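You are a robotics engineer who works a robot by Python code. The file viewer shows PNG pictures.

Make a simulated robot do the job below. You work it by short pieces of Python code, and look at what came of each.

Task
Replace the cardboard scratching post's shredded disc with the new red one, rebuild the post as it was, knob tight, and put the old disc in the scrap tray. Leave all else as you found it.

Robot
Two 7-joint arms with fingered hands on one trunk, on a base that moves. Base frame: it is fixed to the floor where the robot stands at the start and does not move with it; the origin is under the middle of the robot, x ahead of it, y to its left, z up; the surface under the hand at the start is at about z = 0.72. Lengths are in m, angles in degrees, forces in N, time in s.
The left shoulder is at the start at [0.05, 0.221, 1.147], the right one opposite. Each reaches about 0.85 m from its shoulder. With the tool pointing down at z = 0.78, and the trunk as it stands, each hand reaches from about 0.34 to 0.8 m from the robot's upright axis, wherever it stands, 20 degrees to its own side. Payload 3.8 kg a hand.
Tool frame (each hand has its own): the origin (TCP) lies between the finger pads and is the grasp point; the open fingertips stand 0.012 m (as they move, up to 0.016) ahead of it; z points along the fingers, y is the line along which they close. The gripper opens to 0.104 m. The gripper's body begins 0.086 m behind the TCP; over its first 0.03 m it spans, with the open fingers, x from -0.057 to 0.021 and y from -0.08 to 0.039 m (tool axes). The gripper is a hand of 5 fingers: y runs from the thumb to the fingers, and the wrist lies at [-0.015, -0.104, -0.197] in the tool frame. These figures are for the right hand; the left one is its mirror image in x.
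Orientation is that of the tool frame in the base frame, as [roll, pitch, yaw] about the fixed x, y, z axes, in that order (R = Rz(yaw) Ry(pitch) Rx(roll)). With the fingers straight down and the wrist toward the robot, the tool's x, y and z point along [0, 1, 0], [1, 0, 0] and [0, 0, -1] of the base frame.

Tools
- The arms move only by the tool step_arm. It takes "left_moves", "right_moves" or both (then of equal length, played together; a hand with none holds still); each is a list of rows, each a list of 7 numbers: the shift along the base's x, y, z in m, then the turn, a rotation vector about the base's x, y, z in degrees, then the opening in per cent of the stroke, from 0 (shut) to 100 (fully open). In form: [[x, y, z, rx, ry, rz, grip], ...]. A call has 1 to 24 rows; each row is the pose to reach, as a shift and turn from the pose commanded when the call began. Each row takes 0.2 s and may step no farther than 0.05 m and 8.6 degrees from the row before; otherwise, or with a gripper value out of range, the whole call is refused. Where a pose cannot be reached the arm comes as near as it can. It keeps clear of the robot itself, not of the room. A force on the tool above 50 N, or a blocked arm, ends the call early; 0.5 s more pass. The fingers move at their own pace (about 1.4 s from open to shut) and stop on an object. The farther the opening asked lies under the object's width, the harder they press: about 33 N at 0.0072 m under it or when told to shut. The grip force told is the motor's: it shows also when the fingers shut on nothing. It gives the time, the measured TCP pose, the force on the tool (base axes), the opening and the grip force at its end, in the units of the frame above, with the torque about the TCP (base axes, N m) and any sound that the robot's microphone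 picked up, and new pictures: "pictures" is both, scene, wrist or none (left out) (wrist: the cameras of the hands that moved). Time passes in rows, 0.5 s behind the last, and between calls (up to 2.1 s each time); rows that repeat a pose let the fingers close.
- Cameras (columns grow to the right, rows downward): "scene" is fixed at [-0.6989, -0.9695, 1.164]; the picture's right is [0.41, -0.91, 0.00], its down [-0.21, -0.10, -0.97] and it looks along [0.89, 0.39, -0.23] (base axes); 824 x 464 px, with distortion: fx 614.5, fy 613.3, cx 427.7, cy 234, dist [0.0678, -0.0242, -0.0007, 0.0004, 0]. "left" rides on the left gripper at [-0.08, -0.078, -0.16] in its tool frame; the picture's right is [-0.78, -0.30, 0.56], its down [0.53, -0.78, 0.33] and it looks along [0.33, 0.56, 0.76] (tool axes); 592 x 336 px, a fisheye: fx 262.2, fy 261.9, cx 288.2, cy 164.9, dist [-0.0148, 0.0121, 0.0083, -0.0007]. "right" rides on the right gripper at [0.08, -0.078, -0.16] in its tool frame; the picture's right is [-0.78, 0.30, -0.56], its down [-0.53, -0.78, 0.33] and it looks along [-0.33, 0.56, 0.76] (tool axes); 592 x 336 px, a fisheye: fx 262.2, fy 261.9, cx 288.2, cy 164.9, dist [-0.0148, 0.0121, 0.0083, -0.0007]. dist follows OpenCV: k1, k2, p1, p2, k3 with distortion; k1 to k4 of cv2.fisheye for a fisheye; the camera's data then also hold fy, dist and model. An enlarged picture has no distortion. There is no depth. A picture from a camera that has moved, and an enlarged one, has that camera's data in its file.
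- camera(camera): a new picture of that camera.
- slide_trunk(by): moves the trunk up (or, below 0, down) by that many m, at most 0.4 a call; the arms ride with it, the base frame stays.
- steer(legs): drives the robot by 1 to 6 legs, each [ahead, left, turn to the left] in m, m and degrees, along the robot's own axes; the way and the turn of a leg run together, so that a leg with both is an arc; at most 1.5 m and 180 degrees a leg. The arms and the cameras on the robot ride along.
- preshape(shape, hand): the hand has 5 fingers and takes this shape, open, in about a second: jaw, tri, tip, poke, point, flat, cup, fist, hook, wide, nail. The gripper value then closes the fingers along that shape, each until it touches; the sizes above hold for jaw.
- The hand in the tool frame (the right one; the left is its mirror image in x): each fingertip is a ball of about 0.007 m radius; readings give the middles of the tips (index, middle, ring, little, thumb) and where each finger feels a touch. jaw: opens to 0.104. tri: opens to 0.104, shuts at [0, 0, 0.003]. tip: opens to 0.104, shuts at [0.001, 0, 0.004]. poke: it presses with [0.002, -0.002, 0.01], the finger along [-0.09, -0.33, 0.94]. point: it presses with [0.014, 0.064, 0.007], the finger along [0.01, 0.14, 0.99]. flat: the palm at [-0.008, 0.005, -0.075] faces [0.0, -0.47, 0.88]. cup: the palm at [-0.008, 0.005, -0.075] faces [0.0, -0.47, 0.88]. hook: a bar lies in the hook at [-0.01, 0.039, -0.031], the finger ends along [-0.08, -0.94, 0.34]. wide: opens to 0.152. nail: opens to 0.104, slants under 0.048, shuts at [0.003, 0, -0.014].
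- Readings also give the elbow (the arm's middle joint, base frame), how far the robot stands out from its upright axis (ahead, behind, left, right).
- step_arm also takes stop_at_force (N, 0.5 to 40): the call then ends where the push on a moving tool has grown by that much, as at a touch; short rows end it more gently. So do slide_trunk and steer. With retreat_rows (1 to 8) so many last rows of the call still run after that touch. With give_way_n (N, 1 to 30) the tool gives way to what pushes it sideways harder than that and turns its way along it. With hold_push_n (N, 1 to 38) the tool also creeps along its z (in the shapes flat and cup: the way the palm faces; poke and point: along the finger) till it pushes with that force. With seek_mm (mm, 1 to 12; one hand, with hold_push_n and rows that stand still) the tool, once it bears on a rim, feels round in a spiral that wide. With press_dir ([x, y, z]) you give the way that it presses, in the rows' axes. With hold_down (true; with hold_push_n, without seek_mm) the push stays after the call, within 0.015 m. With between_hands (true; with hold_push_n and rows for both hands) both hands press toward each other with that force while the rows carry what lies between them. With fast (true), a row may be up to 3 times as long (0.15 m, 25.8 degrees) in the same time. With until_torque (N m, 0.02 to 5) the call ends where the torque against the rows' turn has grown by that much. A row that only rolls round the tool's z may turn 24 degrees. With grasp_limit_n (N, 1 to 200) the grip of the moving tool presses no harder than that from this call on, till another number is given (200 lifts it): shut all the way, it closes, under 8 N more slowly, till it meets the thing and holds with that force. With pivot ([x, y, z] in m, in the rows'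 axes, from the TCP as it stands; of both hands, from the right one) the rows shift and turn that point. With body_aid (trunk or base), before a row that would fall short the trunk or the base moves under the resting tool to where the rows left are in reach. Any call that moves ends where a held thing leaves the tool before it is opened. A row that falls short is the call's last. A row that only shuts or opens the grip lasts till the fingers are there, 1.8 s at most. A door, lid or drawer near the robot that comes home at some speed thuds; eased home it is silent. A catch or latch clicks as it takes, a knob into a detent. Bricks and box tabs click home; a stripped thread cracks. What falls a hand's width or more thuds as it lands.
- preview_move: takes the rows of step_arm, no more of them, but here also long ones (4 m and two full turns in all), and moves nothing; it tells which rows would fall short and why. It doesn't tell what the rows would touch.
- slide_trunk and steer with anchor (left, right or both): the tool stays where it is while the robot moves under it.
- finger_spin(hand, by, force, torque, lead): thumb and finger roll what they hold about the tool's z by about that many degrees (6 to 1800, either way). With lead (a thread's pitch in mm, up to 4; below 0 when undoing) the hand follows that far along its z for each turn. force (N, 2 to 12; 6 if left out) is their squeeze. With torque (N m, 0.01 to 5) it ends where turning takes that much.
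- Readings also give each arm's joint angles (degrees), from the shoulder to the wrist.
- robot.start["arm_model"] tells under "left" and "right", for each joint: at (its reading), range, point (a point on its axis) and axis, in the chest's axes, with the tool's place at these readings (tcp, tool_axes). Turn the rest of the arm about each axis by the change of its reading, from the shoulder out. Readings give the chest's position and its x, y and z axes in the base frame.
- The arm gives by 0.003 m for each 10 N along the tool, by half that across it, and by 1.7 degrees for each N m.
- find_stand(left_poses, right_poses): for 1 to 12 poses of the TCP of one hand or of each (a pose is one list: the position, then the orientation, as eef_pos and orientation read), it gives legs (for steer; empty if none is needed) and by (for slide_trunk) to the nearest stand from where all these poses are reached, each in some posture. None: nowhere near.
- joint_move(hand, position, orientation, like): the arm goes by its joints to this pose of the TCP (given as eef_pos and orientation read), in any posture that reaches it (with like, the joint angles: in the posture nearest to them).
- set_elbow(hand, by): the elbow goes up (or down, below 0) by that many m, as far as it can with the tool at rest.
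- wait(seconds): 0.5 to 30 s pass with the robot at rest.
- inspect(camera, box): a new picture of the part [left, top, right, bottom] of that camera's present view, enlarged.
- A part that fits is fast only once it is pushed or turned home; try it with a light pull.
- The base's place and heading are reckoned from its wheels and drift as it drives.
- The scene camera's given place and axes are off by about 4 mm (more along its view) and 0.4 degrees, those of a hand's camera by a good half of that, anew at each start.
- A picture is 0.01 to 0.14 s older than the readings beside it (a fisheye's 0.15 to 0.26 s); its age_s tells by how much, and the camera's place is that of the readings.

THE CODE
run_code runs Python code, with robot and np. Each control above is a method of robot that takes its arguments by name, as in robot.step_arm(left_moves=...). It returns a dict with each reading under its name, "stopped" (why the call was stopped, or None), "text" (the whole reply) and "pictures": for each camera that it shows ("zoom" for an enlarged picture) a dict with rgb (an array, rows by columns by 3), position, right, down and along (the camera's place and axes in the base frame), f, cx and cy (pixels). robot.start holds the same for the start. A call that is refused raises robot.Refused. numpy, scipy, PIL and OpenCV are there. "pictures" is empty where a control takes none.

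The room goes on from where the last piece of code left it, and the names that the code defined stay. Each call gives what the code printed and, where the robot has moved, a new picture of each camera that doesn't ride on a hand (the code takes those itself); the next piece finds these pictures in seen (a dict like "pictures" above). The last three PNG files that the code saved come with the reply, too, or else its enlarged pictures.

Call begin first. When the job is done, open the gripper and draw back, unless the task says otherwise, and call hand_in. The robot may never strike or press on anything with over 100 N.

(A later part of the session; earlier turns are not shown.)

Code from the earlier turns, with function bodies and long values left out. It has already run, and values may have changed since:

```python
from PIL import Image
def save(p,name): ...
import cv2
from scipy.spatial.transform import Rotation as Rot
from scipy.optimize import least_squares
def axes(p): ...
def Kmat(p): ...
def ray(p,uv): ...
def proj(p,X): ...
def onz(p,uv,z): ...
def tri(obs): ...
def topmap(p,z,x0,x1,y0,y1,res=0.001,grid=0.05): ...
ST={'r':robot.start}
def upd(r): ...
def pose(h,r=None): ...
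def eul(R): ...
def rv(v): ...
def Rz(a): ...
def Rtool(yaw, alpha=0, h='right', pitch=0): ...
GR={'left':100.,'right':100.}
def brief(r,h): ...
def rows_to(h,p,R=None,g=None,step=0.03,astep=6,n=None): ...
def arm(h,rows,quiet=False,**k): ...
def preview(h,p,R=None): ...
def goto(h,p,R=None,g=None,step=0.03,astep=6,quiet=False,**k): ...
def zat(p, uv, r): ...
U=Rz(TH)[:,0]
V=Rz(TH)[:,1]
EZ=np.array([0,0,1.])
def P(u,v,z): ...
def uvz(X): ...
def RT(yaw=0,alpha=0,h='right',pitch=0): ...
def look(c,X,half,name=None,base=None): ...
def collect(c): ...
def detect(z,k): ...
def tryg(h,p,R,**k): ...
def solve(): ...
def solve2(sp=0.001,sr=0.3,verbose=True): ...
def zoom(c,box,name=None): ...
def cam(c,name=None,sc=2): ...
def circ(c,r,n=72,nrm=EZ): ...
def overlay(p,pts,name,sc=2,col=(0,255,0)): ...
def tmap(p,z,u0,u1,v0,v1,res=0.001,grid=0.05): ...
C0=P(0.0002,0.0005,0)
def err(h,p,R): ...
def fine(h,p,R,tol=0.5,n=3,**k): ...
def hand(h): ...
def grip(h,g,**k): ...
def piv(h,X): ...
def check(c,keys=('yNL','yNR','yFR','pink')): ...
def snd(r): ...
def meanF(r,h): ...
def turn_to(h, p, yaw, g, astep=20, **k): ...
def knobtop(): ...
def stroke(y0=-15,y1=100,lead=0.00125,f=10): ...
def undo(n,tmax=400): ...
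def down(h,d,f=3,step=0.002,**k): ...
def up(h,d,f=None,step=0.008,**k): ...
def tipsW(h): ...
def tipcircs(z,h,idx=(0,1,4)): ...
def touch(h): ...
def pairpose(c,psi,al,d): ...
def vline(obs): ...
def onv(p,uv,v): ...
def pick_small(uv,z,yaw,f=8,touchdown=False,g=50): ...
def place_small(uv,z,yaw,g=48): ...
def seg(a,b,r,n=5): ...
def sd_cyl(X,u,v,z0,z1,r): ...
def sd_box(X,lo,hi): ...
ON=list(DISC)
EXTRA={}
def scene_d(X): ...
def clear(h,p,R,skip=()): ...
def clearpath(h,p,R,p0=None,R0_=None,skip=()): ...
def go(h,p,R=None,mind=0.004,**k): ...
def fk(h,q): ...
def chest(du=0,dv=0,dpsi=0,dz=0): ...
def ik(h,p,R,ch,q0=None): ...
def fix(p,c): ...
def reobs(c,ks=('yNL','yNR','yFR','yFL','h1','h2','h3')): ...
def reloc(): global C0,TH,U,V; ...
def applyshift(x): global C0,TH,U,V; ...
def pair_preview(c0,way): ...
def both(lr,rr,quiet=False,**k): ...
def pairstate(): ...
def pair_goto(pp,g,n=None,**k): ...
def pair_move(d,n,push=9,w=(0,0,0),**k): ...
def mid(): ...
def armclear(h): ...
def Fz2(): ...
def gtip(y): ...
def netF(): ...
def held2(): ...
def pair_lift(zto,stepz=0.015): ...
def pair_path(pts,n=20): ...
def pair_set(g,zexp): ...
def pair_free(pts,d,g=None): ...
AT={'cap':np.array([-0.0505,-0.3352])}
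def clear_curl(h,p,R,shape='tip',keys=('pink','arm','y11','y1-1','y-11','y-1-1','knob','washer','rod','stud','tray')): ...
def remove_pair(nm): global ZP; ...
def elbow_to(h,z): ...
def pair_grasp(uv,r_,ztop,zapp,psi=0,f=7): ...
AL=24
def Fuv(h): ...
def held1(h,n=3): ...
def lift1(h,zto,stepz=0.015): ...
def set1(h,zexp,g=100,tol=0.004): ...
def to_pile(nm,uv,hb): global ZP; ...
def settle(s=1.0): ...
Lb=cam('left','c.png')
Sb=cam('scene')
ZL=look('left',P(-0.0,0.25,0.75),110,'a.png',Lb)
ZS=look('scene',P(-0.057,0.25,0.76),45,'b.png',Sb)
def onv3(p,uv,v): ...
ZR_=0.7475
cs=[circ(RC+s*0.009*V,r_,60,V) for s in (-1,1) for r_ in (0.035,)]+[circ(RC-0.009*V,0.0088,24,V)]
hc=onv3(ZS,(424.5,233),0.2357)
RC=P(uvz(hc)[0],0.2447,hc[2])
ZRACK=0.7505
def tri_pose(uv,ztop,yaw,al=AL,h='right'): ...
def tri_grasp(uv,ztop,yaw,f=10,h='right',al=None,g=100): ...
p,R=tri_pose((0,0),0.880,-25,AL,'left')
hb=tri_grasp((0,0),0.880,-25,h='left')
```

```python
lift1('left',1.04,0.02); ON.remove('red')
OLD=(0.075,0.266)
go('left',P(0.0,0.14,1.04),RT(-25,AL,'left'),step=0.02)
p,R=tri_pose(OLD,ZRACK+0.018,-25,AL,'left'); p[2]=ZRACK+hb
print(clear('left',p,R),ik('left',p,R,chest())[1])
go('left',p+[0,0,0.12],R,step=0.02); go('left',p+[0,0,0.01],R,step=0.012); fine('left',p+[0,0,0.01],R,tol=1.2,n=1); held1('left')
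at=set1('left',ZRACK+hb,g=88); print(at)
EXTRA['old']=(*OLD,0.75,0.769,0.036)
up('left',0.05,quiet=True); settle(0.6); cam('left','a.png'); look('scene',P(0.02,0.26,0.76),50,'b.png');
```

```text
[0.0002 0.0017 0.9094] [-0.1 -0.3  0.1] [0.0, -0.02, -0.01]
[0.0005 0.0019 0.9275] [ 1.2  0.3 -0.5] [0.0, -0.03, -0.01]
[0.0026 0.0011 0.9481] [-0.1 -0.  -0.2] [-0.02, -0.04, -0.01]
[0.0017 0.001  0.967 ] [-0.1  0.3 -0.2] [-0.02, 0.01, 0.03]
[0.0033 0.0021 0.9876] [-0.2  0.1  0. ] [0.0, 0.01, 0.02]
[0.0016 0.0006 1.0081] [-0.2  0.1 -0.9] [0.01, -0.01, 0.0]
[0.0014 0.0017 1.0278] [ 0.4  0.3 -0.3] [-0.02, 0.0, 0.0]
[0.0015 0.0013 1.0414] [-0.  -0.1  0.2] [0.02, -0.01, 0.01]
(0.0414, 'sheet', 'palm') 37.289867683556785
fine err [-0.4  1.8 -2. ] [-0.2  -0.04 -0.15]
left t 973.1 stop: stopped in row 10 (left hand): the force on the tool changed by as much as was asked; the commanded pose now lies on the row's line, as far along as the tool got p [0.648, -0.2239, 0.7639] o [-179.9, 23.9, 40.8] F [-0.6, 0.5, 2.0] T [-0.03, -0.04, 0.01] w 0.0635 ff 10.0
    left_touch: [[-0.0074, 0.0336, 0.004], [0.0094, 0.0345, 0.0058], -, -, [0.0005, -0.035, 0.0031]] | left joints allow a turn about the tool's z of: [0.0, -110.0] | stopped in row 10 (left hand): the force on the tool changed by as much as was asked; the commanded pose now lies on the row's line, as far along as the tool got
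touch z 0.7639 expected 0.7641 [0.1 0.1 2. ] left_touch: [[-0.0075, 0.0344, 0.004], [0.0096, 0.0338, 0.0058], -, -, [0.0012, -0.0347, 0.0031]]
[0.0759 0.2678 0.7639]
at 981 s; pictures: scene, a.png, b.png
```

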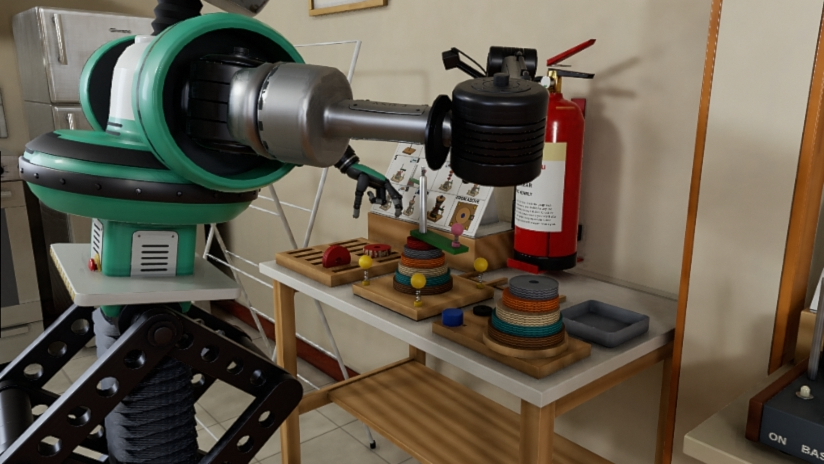

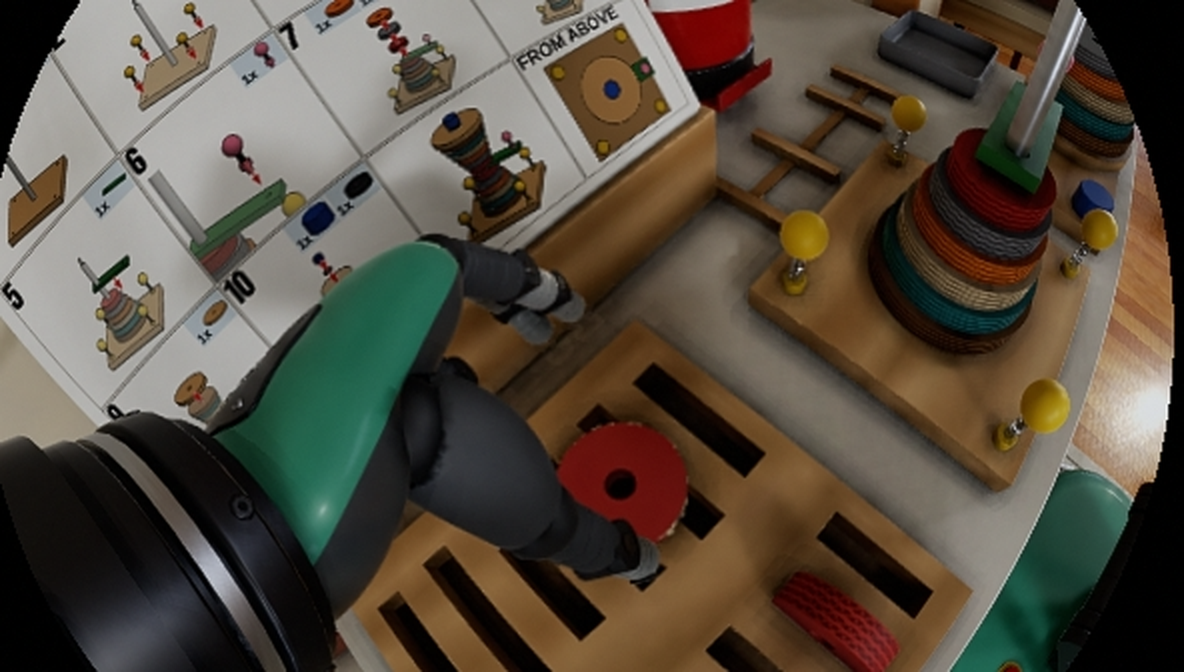

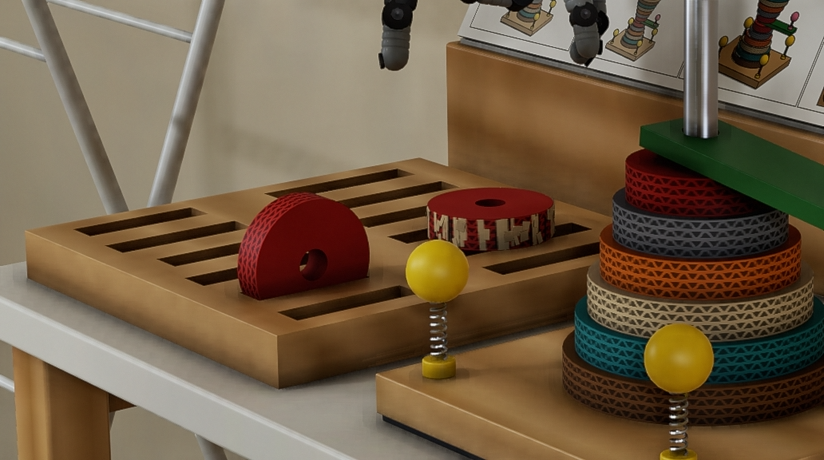

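```python
AT['old']=at
rc=uvz(RC)
pg=P(rc[0],rc[1],rc[2]+0.026); Rg=RT(-90,0,'left')
print('pick',clear('left',pg,Rg),ik('left',pg,Rg,chest())[1:3])
for H in [(-0.09,0.12,1.03),(-0.06,0.15,1.03),(-0.06,0.15,0.98),(-0.04,0.17,1.05)]:
  for yl in (-45,-60,-75):
    Rl=RT(yl,0,'left',90); pl=P(*H)-0.026*Rl[:,2]
    pr,Rr_=tri_pose(H[:2],H[2]+0.009,yl+90,AL)
    a=ik('left',pl,Rl,chest()); b=ik('right',pr,Rr_,chest())
    print(H,yl,'L',int(a[1]),a[2],np.round(a[0]),clear('left',pl,Rl),'R',int(b[1]),b[2],clear('right',pr,Rr_))
```

```text
pick (0.0426, 'newred', 'thumbbase') (np.float64(41.13529000767059), 6)
(-0.09, 0.12, 1.03) -45 L 24 4 [ 52.  93. -86. 120.  63.  75.   4.] (0.1521, 'newred', 'wrist') R 25 2 (0.1058, 'stud', 'palm')
(-0.09, 0.12, 1.03) -60 L 35 4 [ 50.  89. -79. 108.  51.  78.  25.] (0.1287, 'newred', 'wrist') R 27 2 (0.0966, 'stud', 'palm')
(-0.09, 0.12, 1.03) -75 L -73 2 [ 170.  147. -147.  111.  151.  -68.  -77.] (0.111, 'newred', 'wrist') R 26 2 (0.094, 'stud', 'palm')
(-0.06, 0.15, 1.03) -45 L 32 4 [ 51.  92. -82. 112.  63.  75.  11.] (0.1391, 'newred', 'wrist') R 16 2 (0.1226, 'stud', 'palm')
(-0.06, 0.15, 1.03) -60 L 35 6 [ 49.  86. -75.  99.  50.  79.  32.] (0.1259, 'newred', 'wrist') R 19 2 (0.1131, 'stud', 'palm')
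(-0.06, 0.15, 1.03) -75 L -81 1 [ 170.  147. -147.  108.  153.  -66.  -79.] (0.1182, 'newred', 'wrist') R 18 2 (0.1037, 'stud', 'palm')
(-0.06, 0.15, 0.98) -45 L 36 6 [ 25.  84. -61. 105.  59.  78.  11.] (0.1048, 'newred', 'wrist') R 17 2 (0.0843, 'stud', 'palm')
(-0.06, 0.15, 0.98) -60 L 32 6 [ 42.  80. -72.  92.  47.  83.  31.] (0.0906, 'newred', 'wrist') R 19 2 (0.0795, 'stud', 'palm')
(-0.06, 0.15, 0.98) -75 L 26 6 [ 31.  68. -48.  77.  27.  88.  54.] (0.082, 'newred', 'wrist') R 19 2 (0.0726, 'stud', 'palm')
(-0.04, 0.17, 1.05) -45 L 35 4 [ 54.  92. -81. 108.  63.  73.  17.] (0.1496, 'newred', 'wrist') R 8 2 (0.144, 'sheet', 'palm')
(-0.04, 0.17, 1.05) -60 L 36 6 [ 51.  86. -73.  95.  49.  78.  38.] (0.144, 'newred', 'wrist') R 12 2 (0.1419, 'stud', 'palm')
(-0.04, 0.17, 1.05) -75 L -85 3 [ 170.  142. -147.  107.  157.  -63.  -80.] (0.1431, 'newred', 'wrist') R 13 2 (0.1314, 'stud', 'palm')
at 981 s; pictures: none, as the robot has not moved
```

```python
go('left',P(0.0,0.26,0.93),RT(-45,10,'left'),g=45)
go('left',pg+[0,0,0.08],Rg); go('left',pg+[0,0,0.035],Rg,step=0.015); fine('left',pg+[0,0,0.035],Rg,tol=1.2,n=1)
z=look('left',RC,80); overlay(z,[circ(RC+s*0.009*V,0.035,60,V) for s in (-1,1)],'a.png',1)
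r=goto('left',pg,Rg,step=0.004,stop_at_force=3,quiet=True); settle(0.5); hand('left')
if not r['stopped']:
    grip('left',0,grasp_limit_n=12,quiet=True); settle(1.0); hand('left'); print(Fuv('left'))
    PG=pose('left')
    lift1('left',0.83,0.012)
look('scene',RC+[0,0,0.04],50,'b.png'); look('left',pose('left')[0]-[0,0,0.02],80,'c.png');
```

```text
fine err [ 0.  -1.3  1.1] [ 0.13  0.05 -0.03]
left tcp [-0.0607  0.2445  0.7888] w 0.0468 ff 0.0
 tips uvz [[-0.0695, 0.2139, 0.7847], [-0.0517, 0.2146, 0.7849], [-0.0352, 0.2512, 0.8439], [-0.025, 0.2525, 0.8505], [-0.0606, 0.2756, 0.7861]]
  []
left tcp [-0.0607  0.2445  0.7887] w 0.0148 ff 11.7
 tips uvz [[-0.0684, 0.2331, 0.7854], [-0.0526, 0.2338, 0.7847], [-0.035, 0.2515, 0.8518], [-0.0246, 0.2509, 0.8562], [-0.0603, 0.2613, 0.7862]]
  ['left_touch: [[-0.0071, 0.005, 0.0043], [0.0082, 0.0069, 0.0036], -, -, [0.0002, -0.0111, 0.0019]]']
[-0.0489 -0.3517 -0.09  ]
[-0.0591  0.2445  0.8004] [-0.3  0.2 -0.1] [0.0, 0.01, -0.02]
[-0.0605  0.2447  0.8118] [-0.4  0.2 -0. ] [0.03, 0.01, -0.02]
[-0.0599  0.2448  0.8248] [-0.1 -0.3 -0. ] [0.04, 0.0, -0.02]
[-0.0598  0.2459  0.8298] [-0.2 -0.2 -0. ] [0.02, 0.03, 0.01]
at 1006 s; pictures: scene, a.png, b.png, c.png
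```

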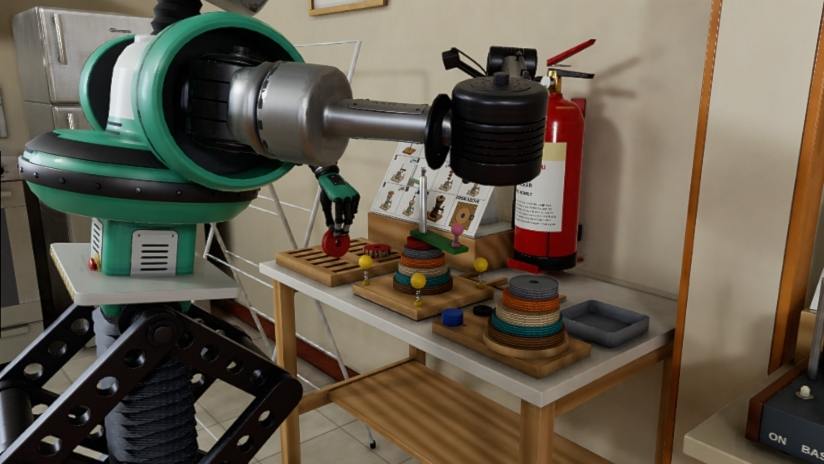

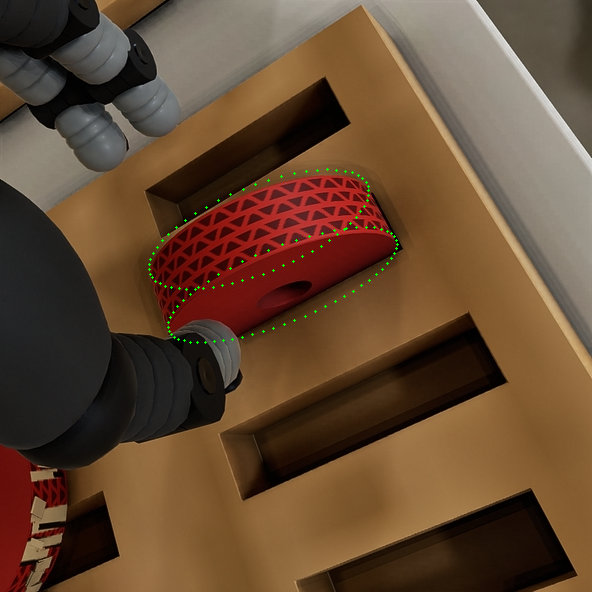

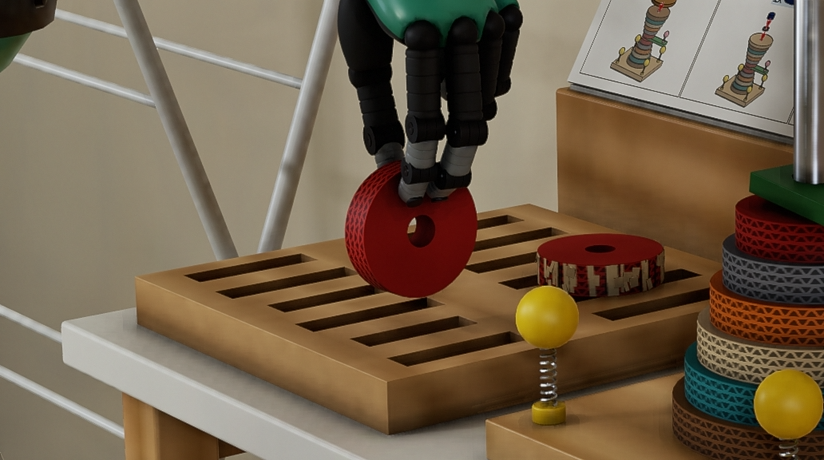

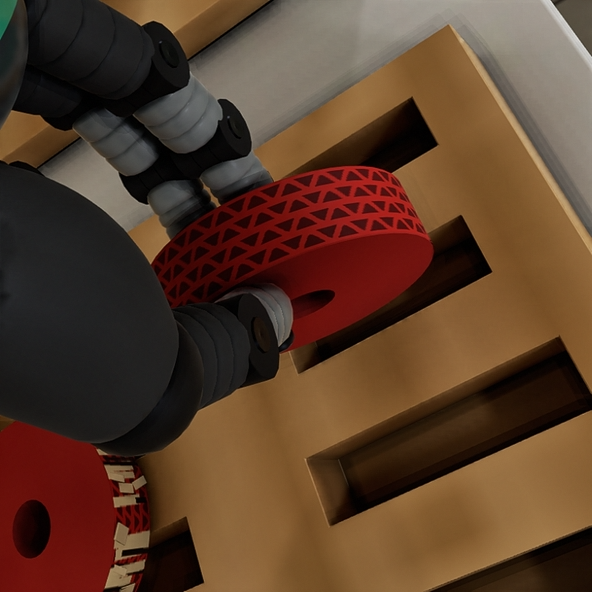

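```python
EXTRA.pop('newred')
H=P(-0.08,0.12,1.03); Rl=RT(-60,0,'left',90); pl=H-0.026*Rl[:,2]
go('left',P(-0.06,0.23,0.95),RT(-80,0,'left',10),step=0.02)
go('left',P(-0.08,0.17,1.0),RT(-65,0,'left',45),step=0.02,astep=4); held1('left')
go('left',pl,Rl,step=0.02,astep=4); settle(0.6); held1('left'); hand('left'); print(ST['r']['left_joint angles'],armclear('left'))
pr,Rr_=tri_pose(uvz(H)[:2],H[2]+0.009,30,AL)
go('right',P(-0.08,-0.05,1.10),RT(30,AL)); go('right',pr+[0,0,0.06]-0.03*(Rz(30)@V),Rr_,step=0.02); settle(0.8)
def disc_c(c,n,r_,m=60): return [circ(c+s*0.009*n,r_,m,n) for s in (-1,1)]+[circ(c+0.009*n,0.0088,24,n)]
p,R=pose('left'); DC=p+R@[-0.0008,-0.002,0.026]; DN=R[:,1]
Rb=cam('right'); ZA=look('right',DC,70,None,Rb); overlay(ZA,disc_c(DC,DN,0.035),'a.png',2)
ZB=look('left',DC,80); overlay(ZB,disc_c(DC,DN,0.035),'b.png',2)
ZC=look('scene',DC,40); overlay(ZC,disc_c(DC,DN,0.035),'c.png',1)
```

```text
left tcp [-0.0925  0.1437  1.0297] w 0.0148 ff 11.8
 tips uvz [[-0.0975, 0.1369, 1.0411], [-0.0835, 0.1443, 1.0404], [-0.1037, 0.2123, 1.025], [-0.0959, 0.2223, 1.0243], [-0.0911, 0.1418, 1.0129]]
  ['left_touch: [[-0.0079, 0.0074, 0.0031], [0.0082, 0.0055, 0.0046], -, -, [0.0, -0.0118, 0.0019]]']
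[0.5, 16.8, 25.8, 106.2, 143.0, -67.9, -86.8] ('elbow', [-0.491, 0.235, 0.867], 'forearm axis', (0.189, 'rack'), 'hand', (0.1461, 'rack', 'wrist'))
at 1026 s; pictures: scene, a.png, b.png, c.png
```

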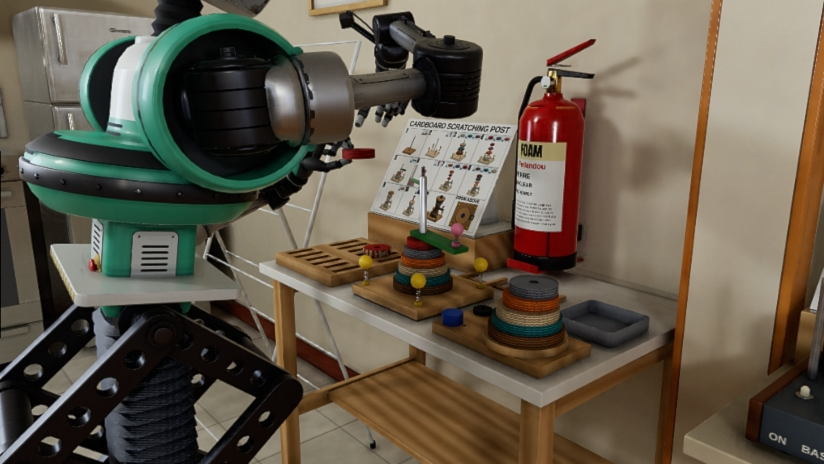

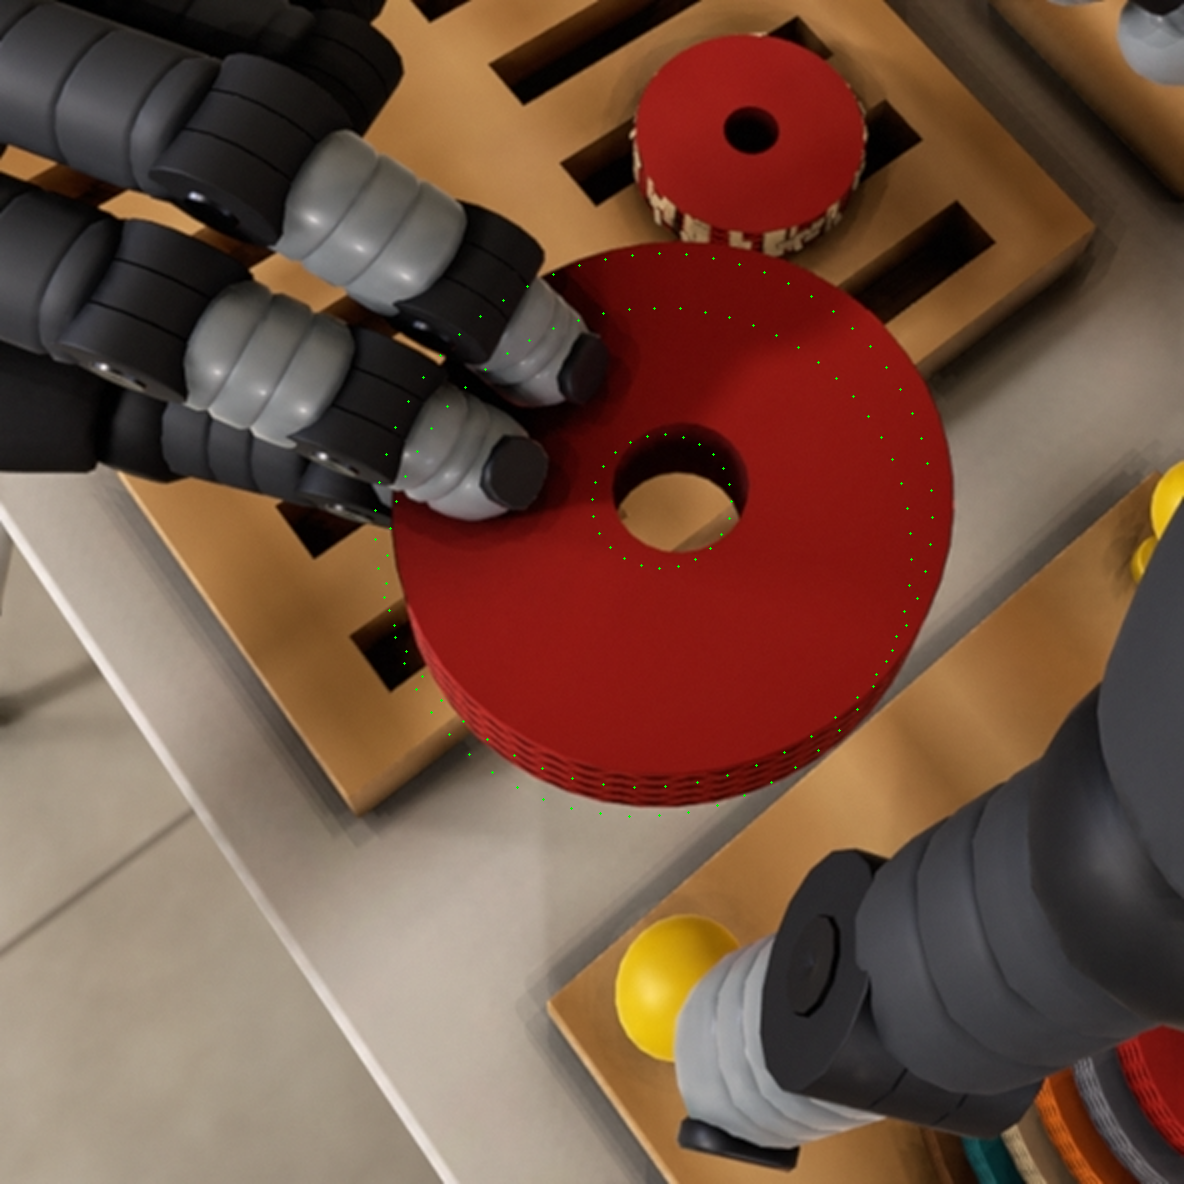

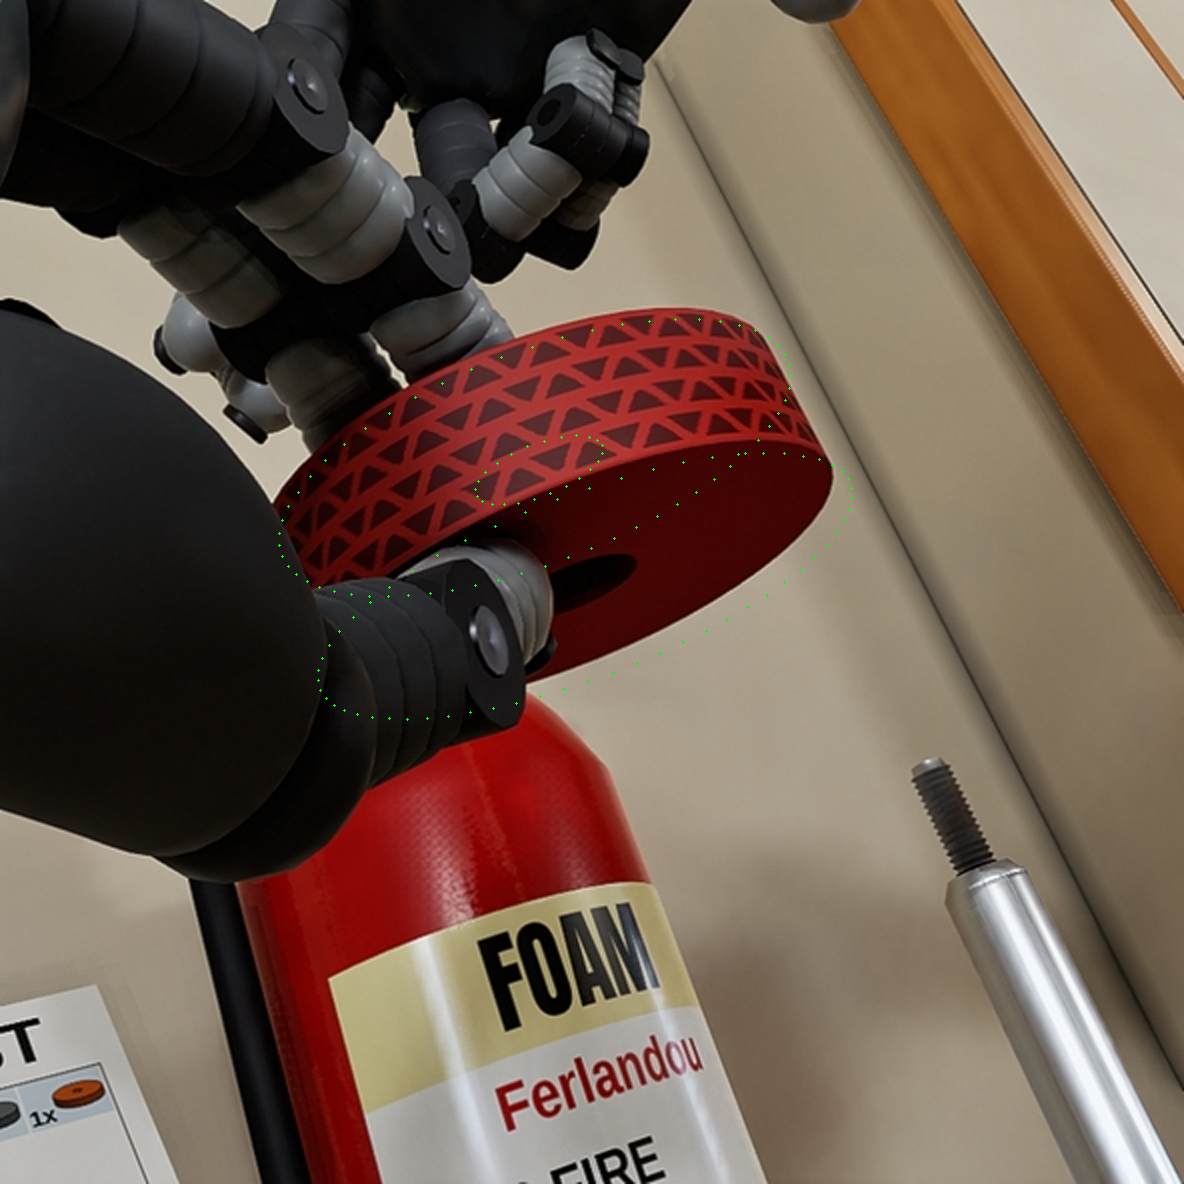

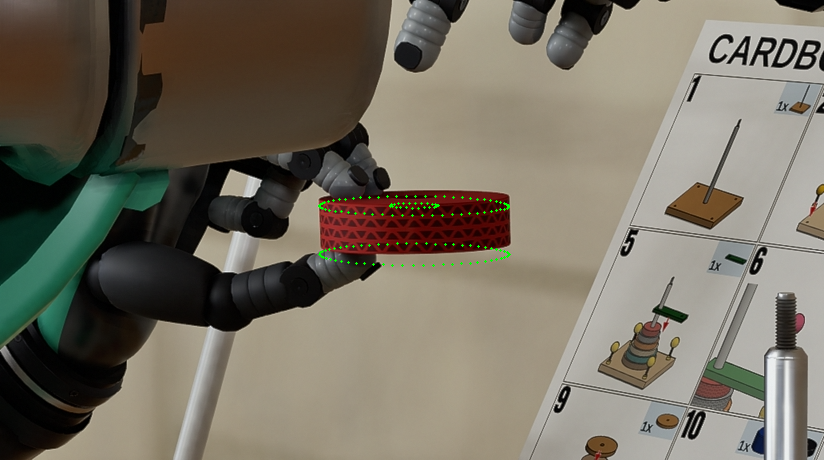

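```python
from scipy.ndimage import map_coordinates
def circ2(c,n,r_,a):
    e1=np.cross(n,[0.3,0.9,0.1]); e1/=np.linalg.norm(e1); e2=np.cross(n,e1); D=np.outer(np.cos(a),e1)+np.outer(np.sin(a),e2)
    return c+r_*D,D
def fit_disc(views,c,n,r_,th=0.018,rh=0.0088,fixn=False,fixz=None,sr=(4,2.5,1.2,0.8),hole=True,verbose=True):
    c=np.array(c,float); n=np.array(n,float); a=np.linspace(0,2*np.pi,120,endpoint=False)
    ims=[cv2.GaussianBlur(v['rgb'].astype(np.float32),(0,0),1.0) for v in views]
    for it,srm in enumerate(sr):
        M=[]
        for vi,v in enumerate(views):
            o=v['position']; ppm=v['f']/abs((c-o)@v['along'])/1000; S=np.arange(-srm*ppm-2,srm*ppm+2.01,0.5)
            for s,rr,ish in [(1,r_,0),(-1,r_,0)]+([(1,rh,1),(-1,rh,1)] if hole else []):
                cc=c+s*th/2*n; X,D=circ2(cc,n,rr,a); face=(o-cc)@n*s>0; side=np.einsum('ij,ij->i',o-X,D)>0
                if ish: ok=np.full(len(a),face and abs((o-cc)@n)/np.linalg.norm(o-cc)>0.4)&(np.arange(len(a))%2==0)
                else: ok=(~side) if face else side
                uv=proj(v,X); tg=proj(v,circ2(cc,n,rr,a+0.01)[0])-uv; nr=np.c_[tg[:,1],-tg[:,0]]; nr/=np.linalg.norm(nr,axis=1)[:,None]+1e-9
                for i in np.where(ok)[0]:
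                    q=uv[i]+S[:,None]*nr[i]
                    if q.min()<1 or q[:,0].max()>ims[vi].shape[1]-2 or q[:,1].max()>ims[vi].shape[0]-2: continue
                    pr_=np.stack([map_coordinates(ims[vi][...,k],[q[:,1],q[:,0]],order=1) for k in range(3)],1)
                    pr_=np.sqrt(pr_+4); g=np.linalg.norm(pr_[4:]-pr_[:-4],axis=1); j=g.argmax()
                    if g[j]<0.7 or j==0 or j==len(g)-1: continue
                    M.append((vi,s,rr,a[i],q[j+2],nr[i],ppm))
        def unpack(x):
            nn=n if fixn else Rot.from_rotvec(np.cross(n,[0.3,0.9,0.1])*x[3]+np.cross(n,np.cross(n,[0.3,0.9,0.1]))*x[4]).apply(n)
            cc=c+x[:3]/1000
            if fixz is not None: cc[2]=fixz
            return cc,nn
        G={}
        for m in M: G.setdefault(m[:3],[]).append(m)
        def res(x):
            cc,nn=unpack(x); out=[]
            for (vi,s,rr),ms in G.items():
                uv=np.atleast_2d(proj(views[vi],circ2(cc+s*th/2*nn,nn,rr,np.array([m[3] for m in ms]))[0]))
                out.append(np.einsum('ij,ij->i',uv-np.array([m[4] for m in ms]),np.array([m[5] for m in ms]))/ms[0][6])
            return np.concatenate(out+[x*1e-3])
        s_=least_squares(res,np.zeros(5),loss='cauchy',f_scale=max(0.2,srm/5),x_scale=[1,1,1,.02,.02]); c,n=unpack(s_.x)
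    e=np.abs(s_.fun[:-5])
    if verbose: print('disc',uvz(c),'tilt u,v',np.round(np.degrees([n@U,n@V]),2),'pts',len(e),'inl',int((e<0.4).sum()))
    return c,n
DC,DN=fit_disc([ZA,ZB,ZC],DC+[0,0,0.003],EZ,0.035)
overlay(ZA,disc_c(DC,DN,0.035),'a.png',1); overlay(ZB,disc_c(DC,DN,0.035),'b.png',1); overlay(ZC,disc_c(DC,DN,0.035),'c.png',1)
```

```text
disc [-0.0772  0.1186  1.0286] tilt u,v [0.56 1.7 ] pts 356 inl 256
at 1026 s; pictures: a.png, b.png, c.png
```

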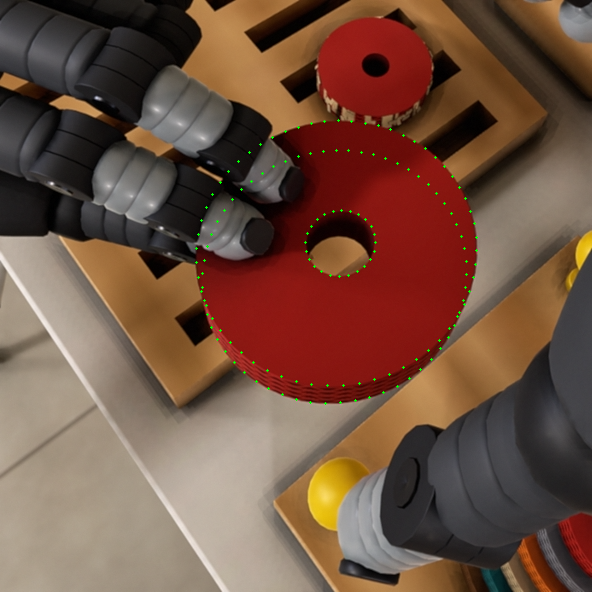

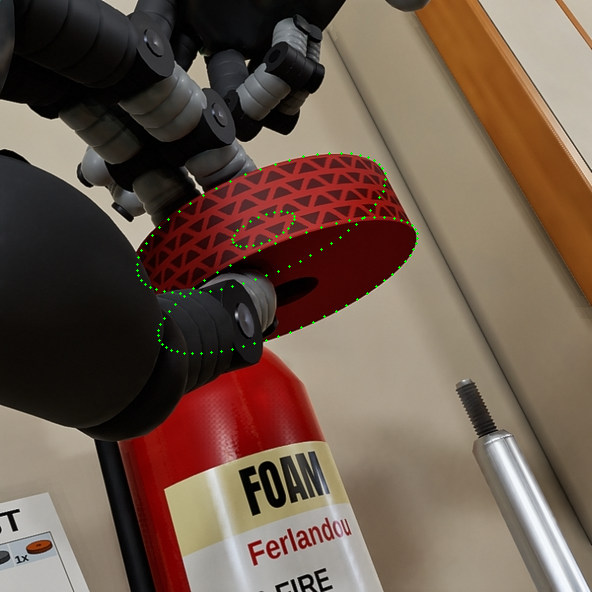

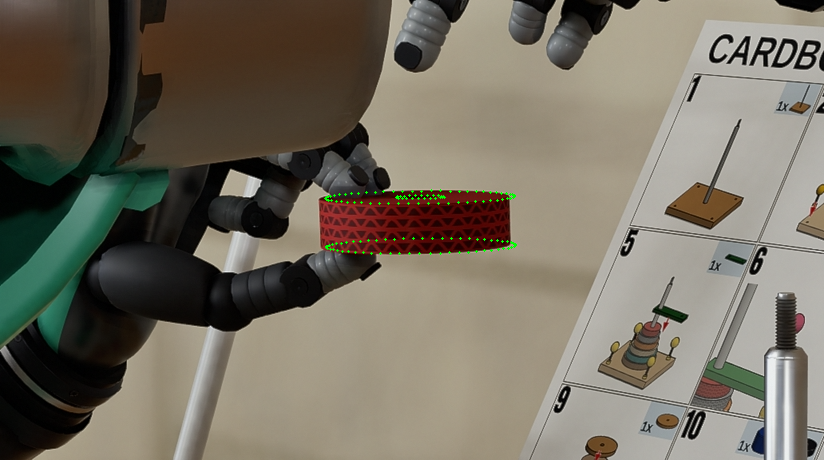

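```python
def align(a,b):
    w=np.cross(a,b); s=np.linalg.norm(w); return np.eye(3) if s<1e-9 else Rot.from_rotvec(w/s*np.arctan2(s,a@b)).as_matrix()
A_=align(EZ,DN); d_=uvz(DC)
pr,Rr_=tri_pose(d_[:2],d_[2]+0.009,30,AL); pr=DC+A_@(pr-DC); Rr_=A_@Rr_
print(preview('right',pr,Rr_)['text'][:500])
go('right',pr+[0,0,0.025],Rr_,step=0.01,g=100); fine('right',pr+[0,0,0.025],Rr_,tol=1.2,n=2)
r=goto('right',pr,Rr_,step=0.003,stop_at_force=3); settle(0.6); print(err('right',pr,Rr_)); hand('right'); hand('left')
look('scene',DC,40,'c.png'); look('right',DC,100,'a.png');
```

```text
every row is in reach
right fingertips at the last pose, as now bent (base frame): [[0.507, -0.281, 1.032], [0.509, -0.296, 1.024], [0.448, -0.341, 1.073], [0.448, -0.354, 1.075], [0.39, -0.301, 1.033]]
fine err [0.2 0.5 0.7] [ 0.21 -0.13 -0.06]
right t 1034.9 stop: None p [0.4491, -0.2959, 1.0331] o [-178.9, -22.8, 95.2] F [-0.1, 0.2, -0.1] T [0.01, -0.02, 0.01] w 0.098 ff 0.1
    left_touch: [[-0.0078, 0.0068, 0.0024], [0.0082, 0.0058, 0.0042], -, -, [0.0003, -0.0112, 0.0021]] | right joints allow a turn about the tool's z of: [70.0, -80.0]
(array([-0.6836, -1.1492, -0.0237]), array([-0.0291,  0.3152, -0.0665]))
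right tcp [-0.0762  0.1187  1.0332] w 0.098 ff 0.0
 tips uvz [[-0.0309, 0.1559, 1.0328], [-0.0221, 0.1437, 1.0256], [-0.0592, 0.0778, 1.0747], [-0.0538, 0.0661, 1.0763], [-0.1289, 0.089, 1.0327]]
  ['left_touch: [[-0.0078, 0.0067, 0.0027], [0.0079, 0.0054, 0.0042], -, -, [0.0002, -0.0123, 0.0022]]']
left tcp [-0.0918  0.1425  1.0277] w 0.0148 ff 12.0
 tips uvz [[-0.0967, 0.1357, 1.0391], [-0.0827, 0.1431, 1.0384], [-0.1031, 0.2111, 1.0232], [-0.0953, 0.2212, 1.0224], [-0.0903, 0.1406, 1.0109]]
  ['left_touch: [[-0.0078, 0.0067, 0.0027], [0.0079, 0.0054, 0.0042], -, -, [0.0002, -0.0123, 0.0022]]']
at 1037 s; pictures: scene, c.png, a.png
```

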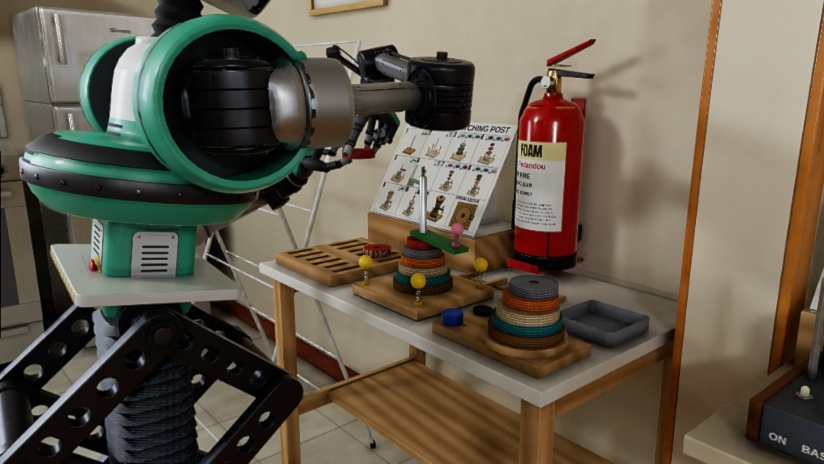

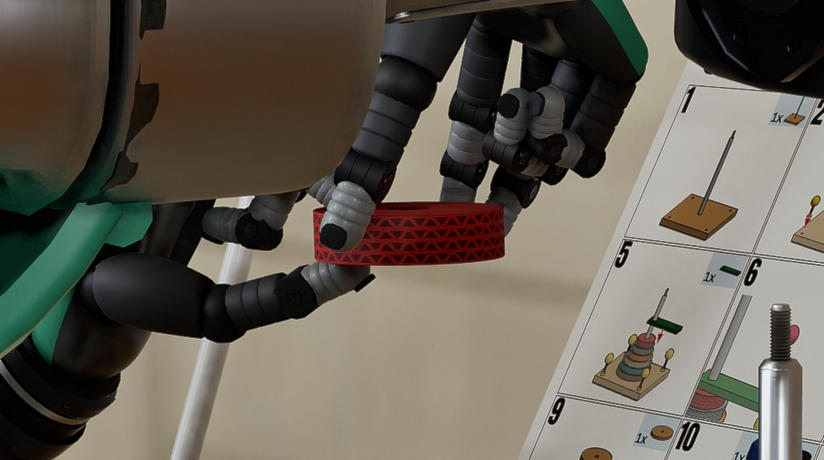

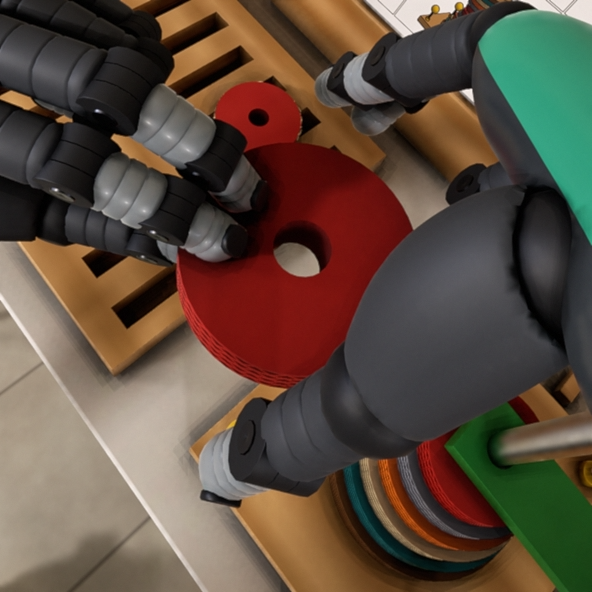

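```python
arm('right',[list(0.0003*U-0.002*V-0.0018*EZ)+[0,0,0,100]],quiet=True); settle(0.6); hand('right'); print(uvz(pose('left')[0]))
grip('right',0,grasp_limit_n=10,quiet=True); settle(1.2); pairstate(); hand('right')
look('scene',DC,40,'c.png'); look('right',DC,100,'a.png');
```

```text
right tcp [-0.0769  0.1156  1.0307] w 0.098 ff 0.1
 tips uvz [[-0.0315, 0.1528, 1.0303], [-0.0227, 0.1405, 1.0231], [-0.0598, 0.0746, 1.0722], [-0.0544, 0.0629, 1.0738], [-0.1295, 0.0859, 1.0302]]
  ['left_touch: [[-0.0085, 0.0069, 0.0031], [0.008, 0.0065, 0.0039], -, -, [-0.0002, -0.0119, 0.0026]]']
[-0.0918  0.1425  1.0277]
left tcp [-0.0918  0.1425  1.0278] idx [-0.0967  0.1358  1.0392] thumb [-0.0903  0.1406  1.011 ] F uvz [-0.1  0.1 -0.2] w 0.0148 left_touch: [[-0.0079, 0.0072, 0.0036], [0.0083, 0.0057, 0.0046], -, -, [0.0, -0.0129, 0.0024]]
right tcp [-0.077   0.1155  1.0306] idx [-0.0482  0.1435  1.0294] thumb [-0.1121  0.0972  1.0288] F uvz [ 0.2  0.2 -0.1] w 0.0632 right_touch: [[0.0073, 0.0337, 0.0047], [-0.0079, 0.0325, 0.0042], -, -, [-0.0003, -0.0351, 0.0022]]
right tcp [-0.077   0.1155  1.0306] w 0.0632 ff 9.6
 tips uvz [[-0.0482, 0.1435, 1.0294], [-0.0405, 0.1284, 1.0223], [-0.0574, 0.0716, 1.0795], [-0.0521, 0.0597, 1.0813], [-0.1121, 0.0972, 1.0288]]
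  ['left_touch: [[-0.0079, 0.0072, 0.0036], [0.0083, 0.0057, 0.0046], -, -, [0.0, -0.0129, 0.0024]]', 'right_touch: [[0.0073, 0.0337, 0.0047], [-0.0079, 0.0325, 0.0042], -, -, [-0.0003, -0.0351, 0.0022]]']
at 1043 s; pictures: scene, c.png, a.png
```

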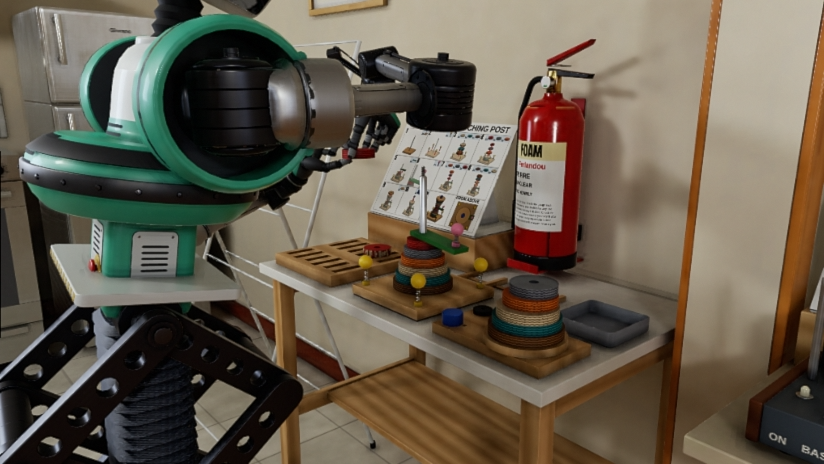

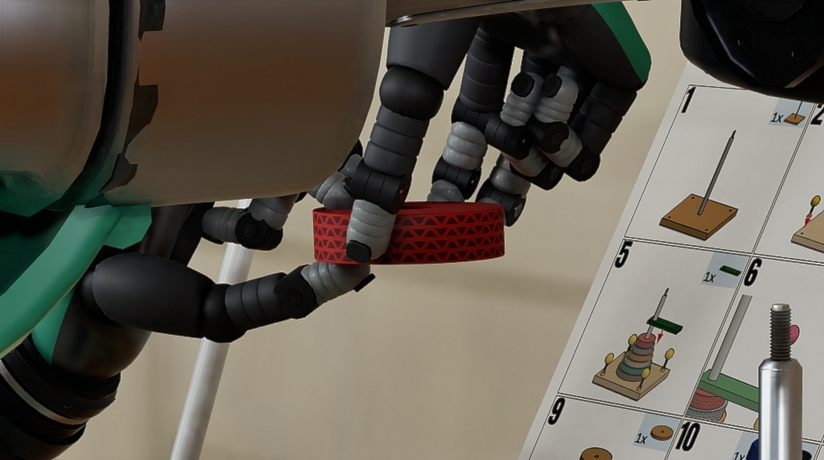

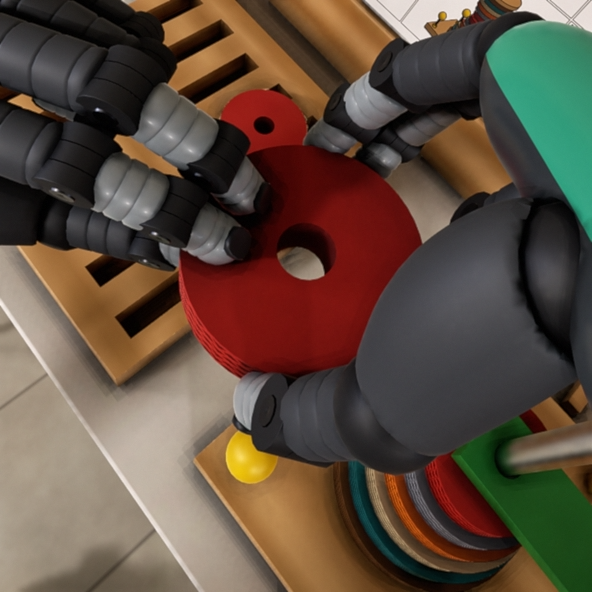

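```python
grip('left',42,quiet=True); settle(0.5); held1('right')
p,R=pose('left'); goto('left',p-0.06*R[:,2],step=0.01,quiet=True); settle(0.5); held1('right'); print(touch('right'))
go('right',P(-0.03,0.04,1.05),RT(30,AL),step=0.015)
go('left',P(-0.08,0.23,1.0),RT(-65,0,'left',45),step=0.02,astep=4)
go('left',P(-0.04,0.21,0.98),RT(-35,15,'left',10),step=0.02,astep=5); print(ST['r']['left_joint angles'],uvz(ST['r']['left_elbow']))
elbow_to('left',1.10)
go('right',P(0,0,1.036),RT(30,AL),step=0.015); settle(1.0); held1('right'); print(ST['r']['right_joint angles'],uvz(ST['r']['right_elbow']))
def see_disc(c,n,r_,cams=('right','left','scene'),names=None,**k):
    vs=[]
    for cn in cams:
        b=cam(cn); d=np.linalg.norm(c-b['position']); z=look(cn,c,max(22,b['f']*(r_+0.022)/d),None,b)
        if z is not None: vs.append(z)
    c,n=fit_disc(vs,c,n,r_,**k)
    if names:
        ims=[]
        for v in vs:
            im=v['rgb'].copy()
            for X in disc_c(c,n,r_)+[circ(P(0,0,1.0073),0.003,12),circ(P(0,0,0.985),0.008,16)]:
                for uv in proj(v,X): cv2.circle(im,(int(round(uv[0])),int(round(uv[1]))),1,(0,255,0),-1)
            ims.append(im)
        Hh=max(i.shape[0] for i in ims); Image.fromarray(np.hstack([np.pad(i,((0,Hh-i.shape[0]),(0,0),(0,0))) for i in ims])).save(names)
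    return c,n,vs
p,R=pose('right'); DC,DN,vs=see_disc(p+0.0016*np.cross(EZ,R[:,1])-0.004*EZ,EZ,0.035,names='a.png')
```

```text
right_touch: [[0.0075, 0.0339, 0.0039], [-0.0076, 0.0332, 0.004], -, -, [-0.0002, -0.0345, 0.0032]]
[-1.0, 84.8, 13.4, 106.3, 112.1, -52.7, -15.7] [-0.4352  0.4257  1.1199]
left elbow [-0.4344  0.4236  1.1039] None [4.0, 82.0, 10.0, 106.2, 109.3, -54.9, -14.9]
[96.0, 15.7, -75.5, 77.7, 87.0, -59.8, 33.4] [-0.2471 -0.3797  1.1355]
disc [-0.0005  0.003   1.0345] tilt u,v [ 0.71 -1.29] pts 229 inl 184
at 1058 s; pictures: scene, a.png
```

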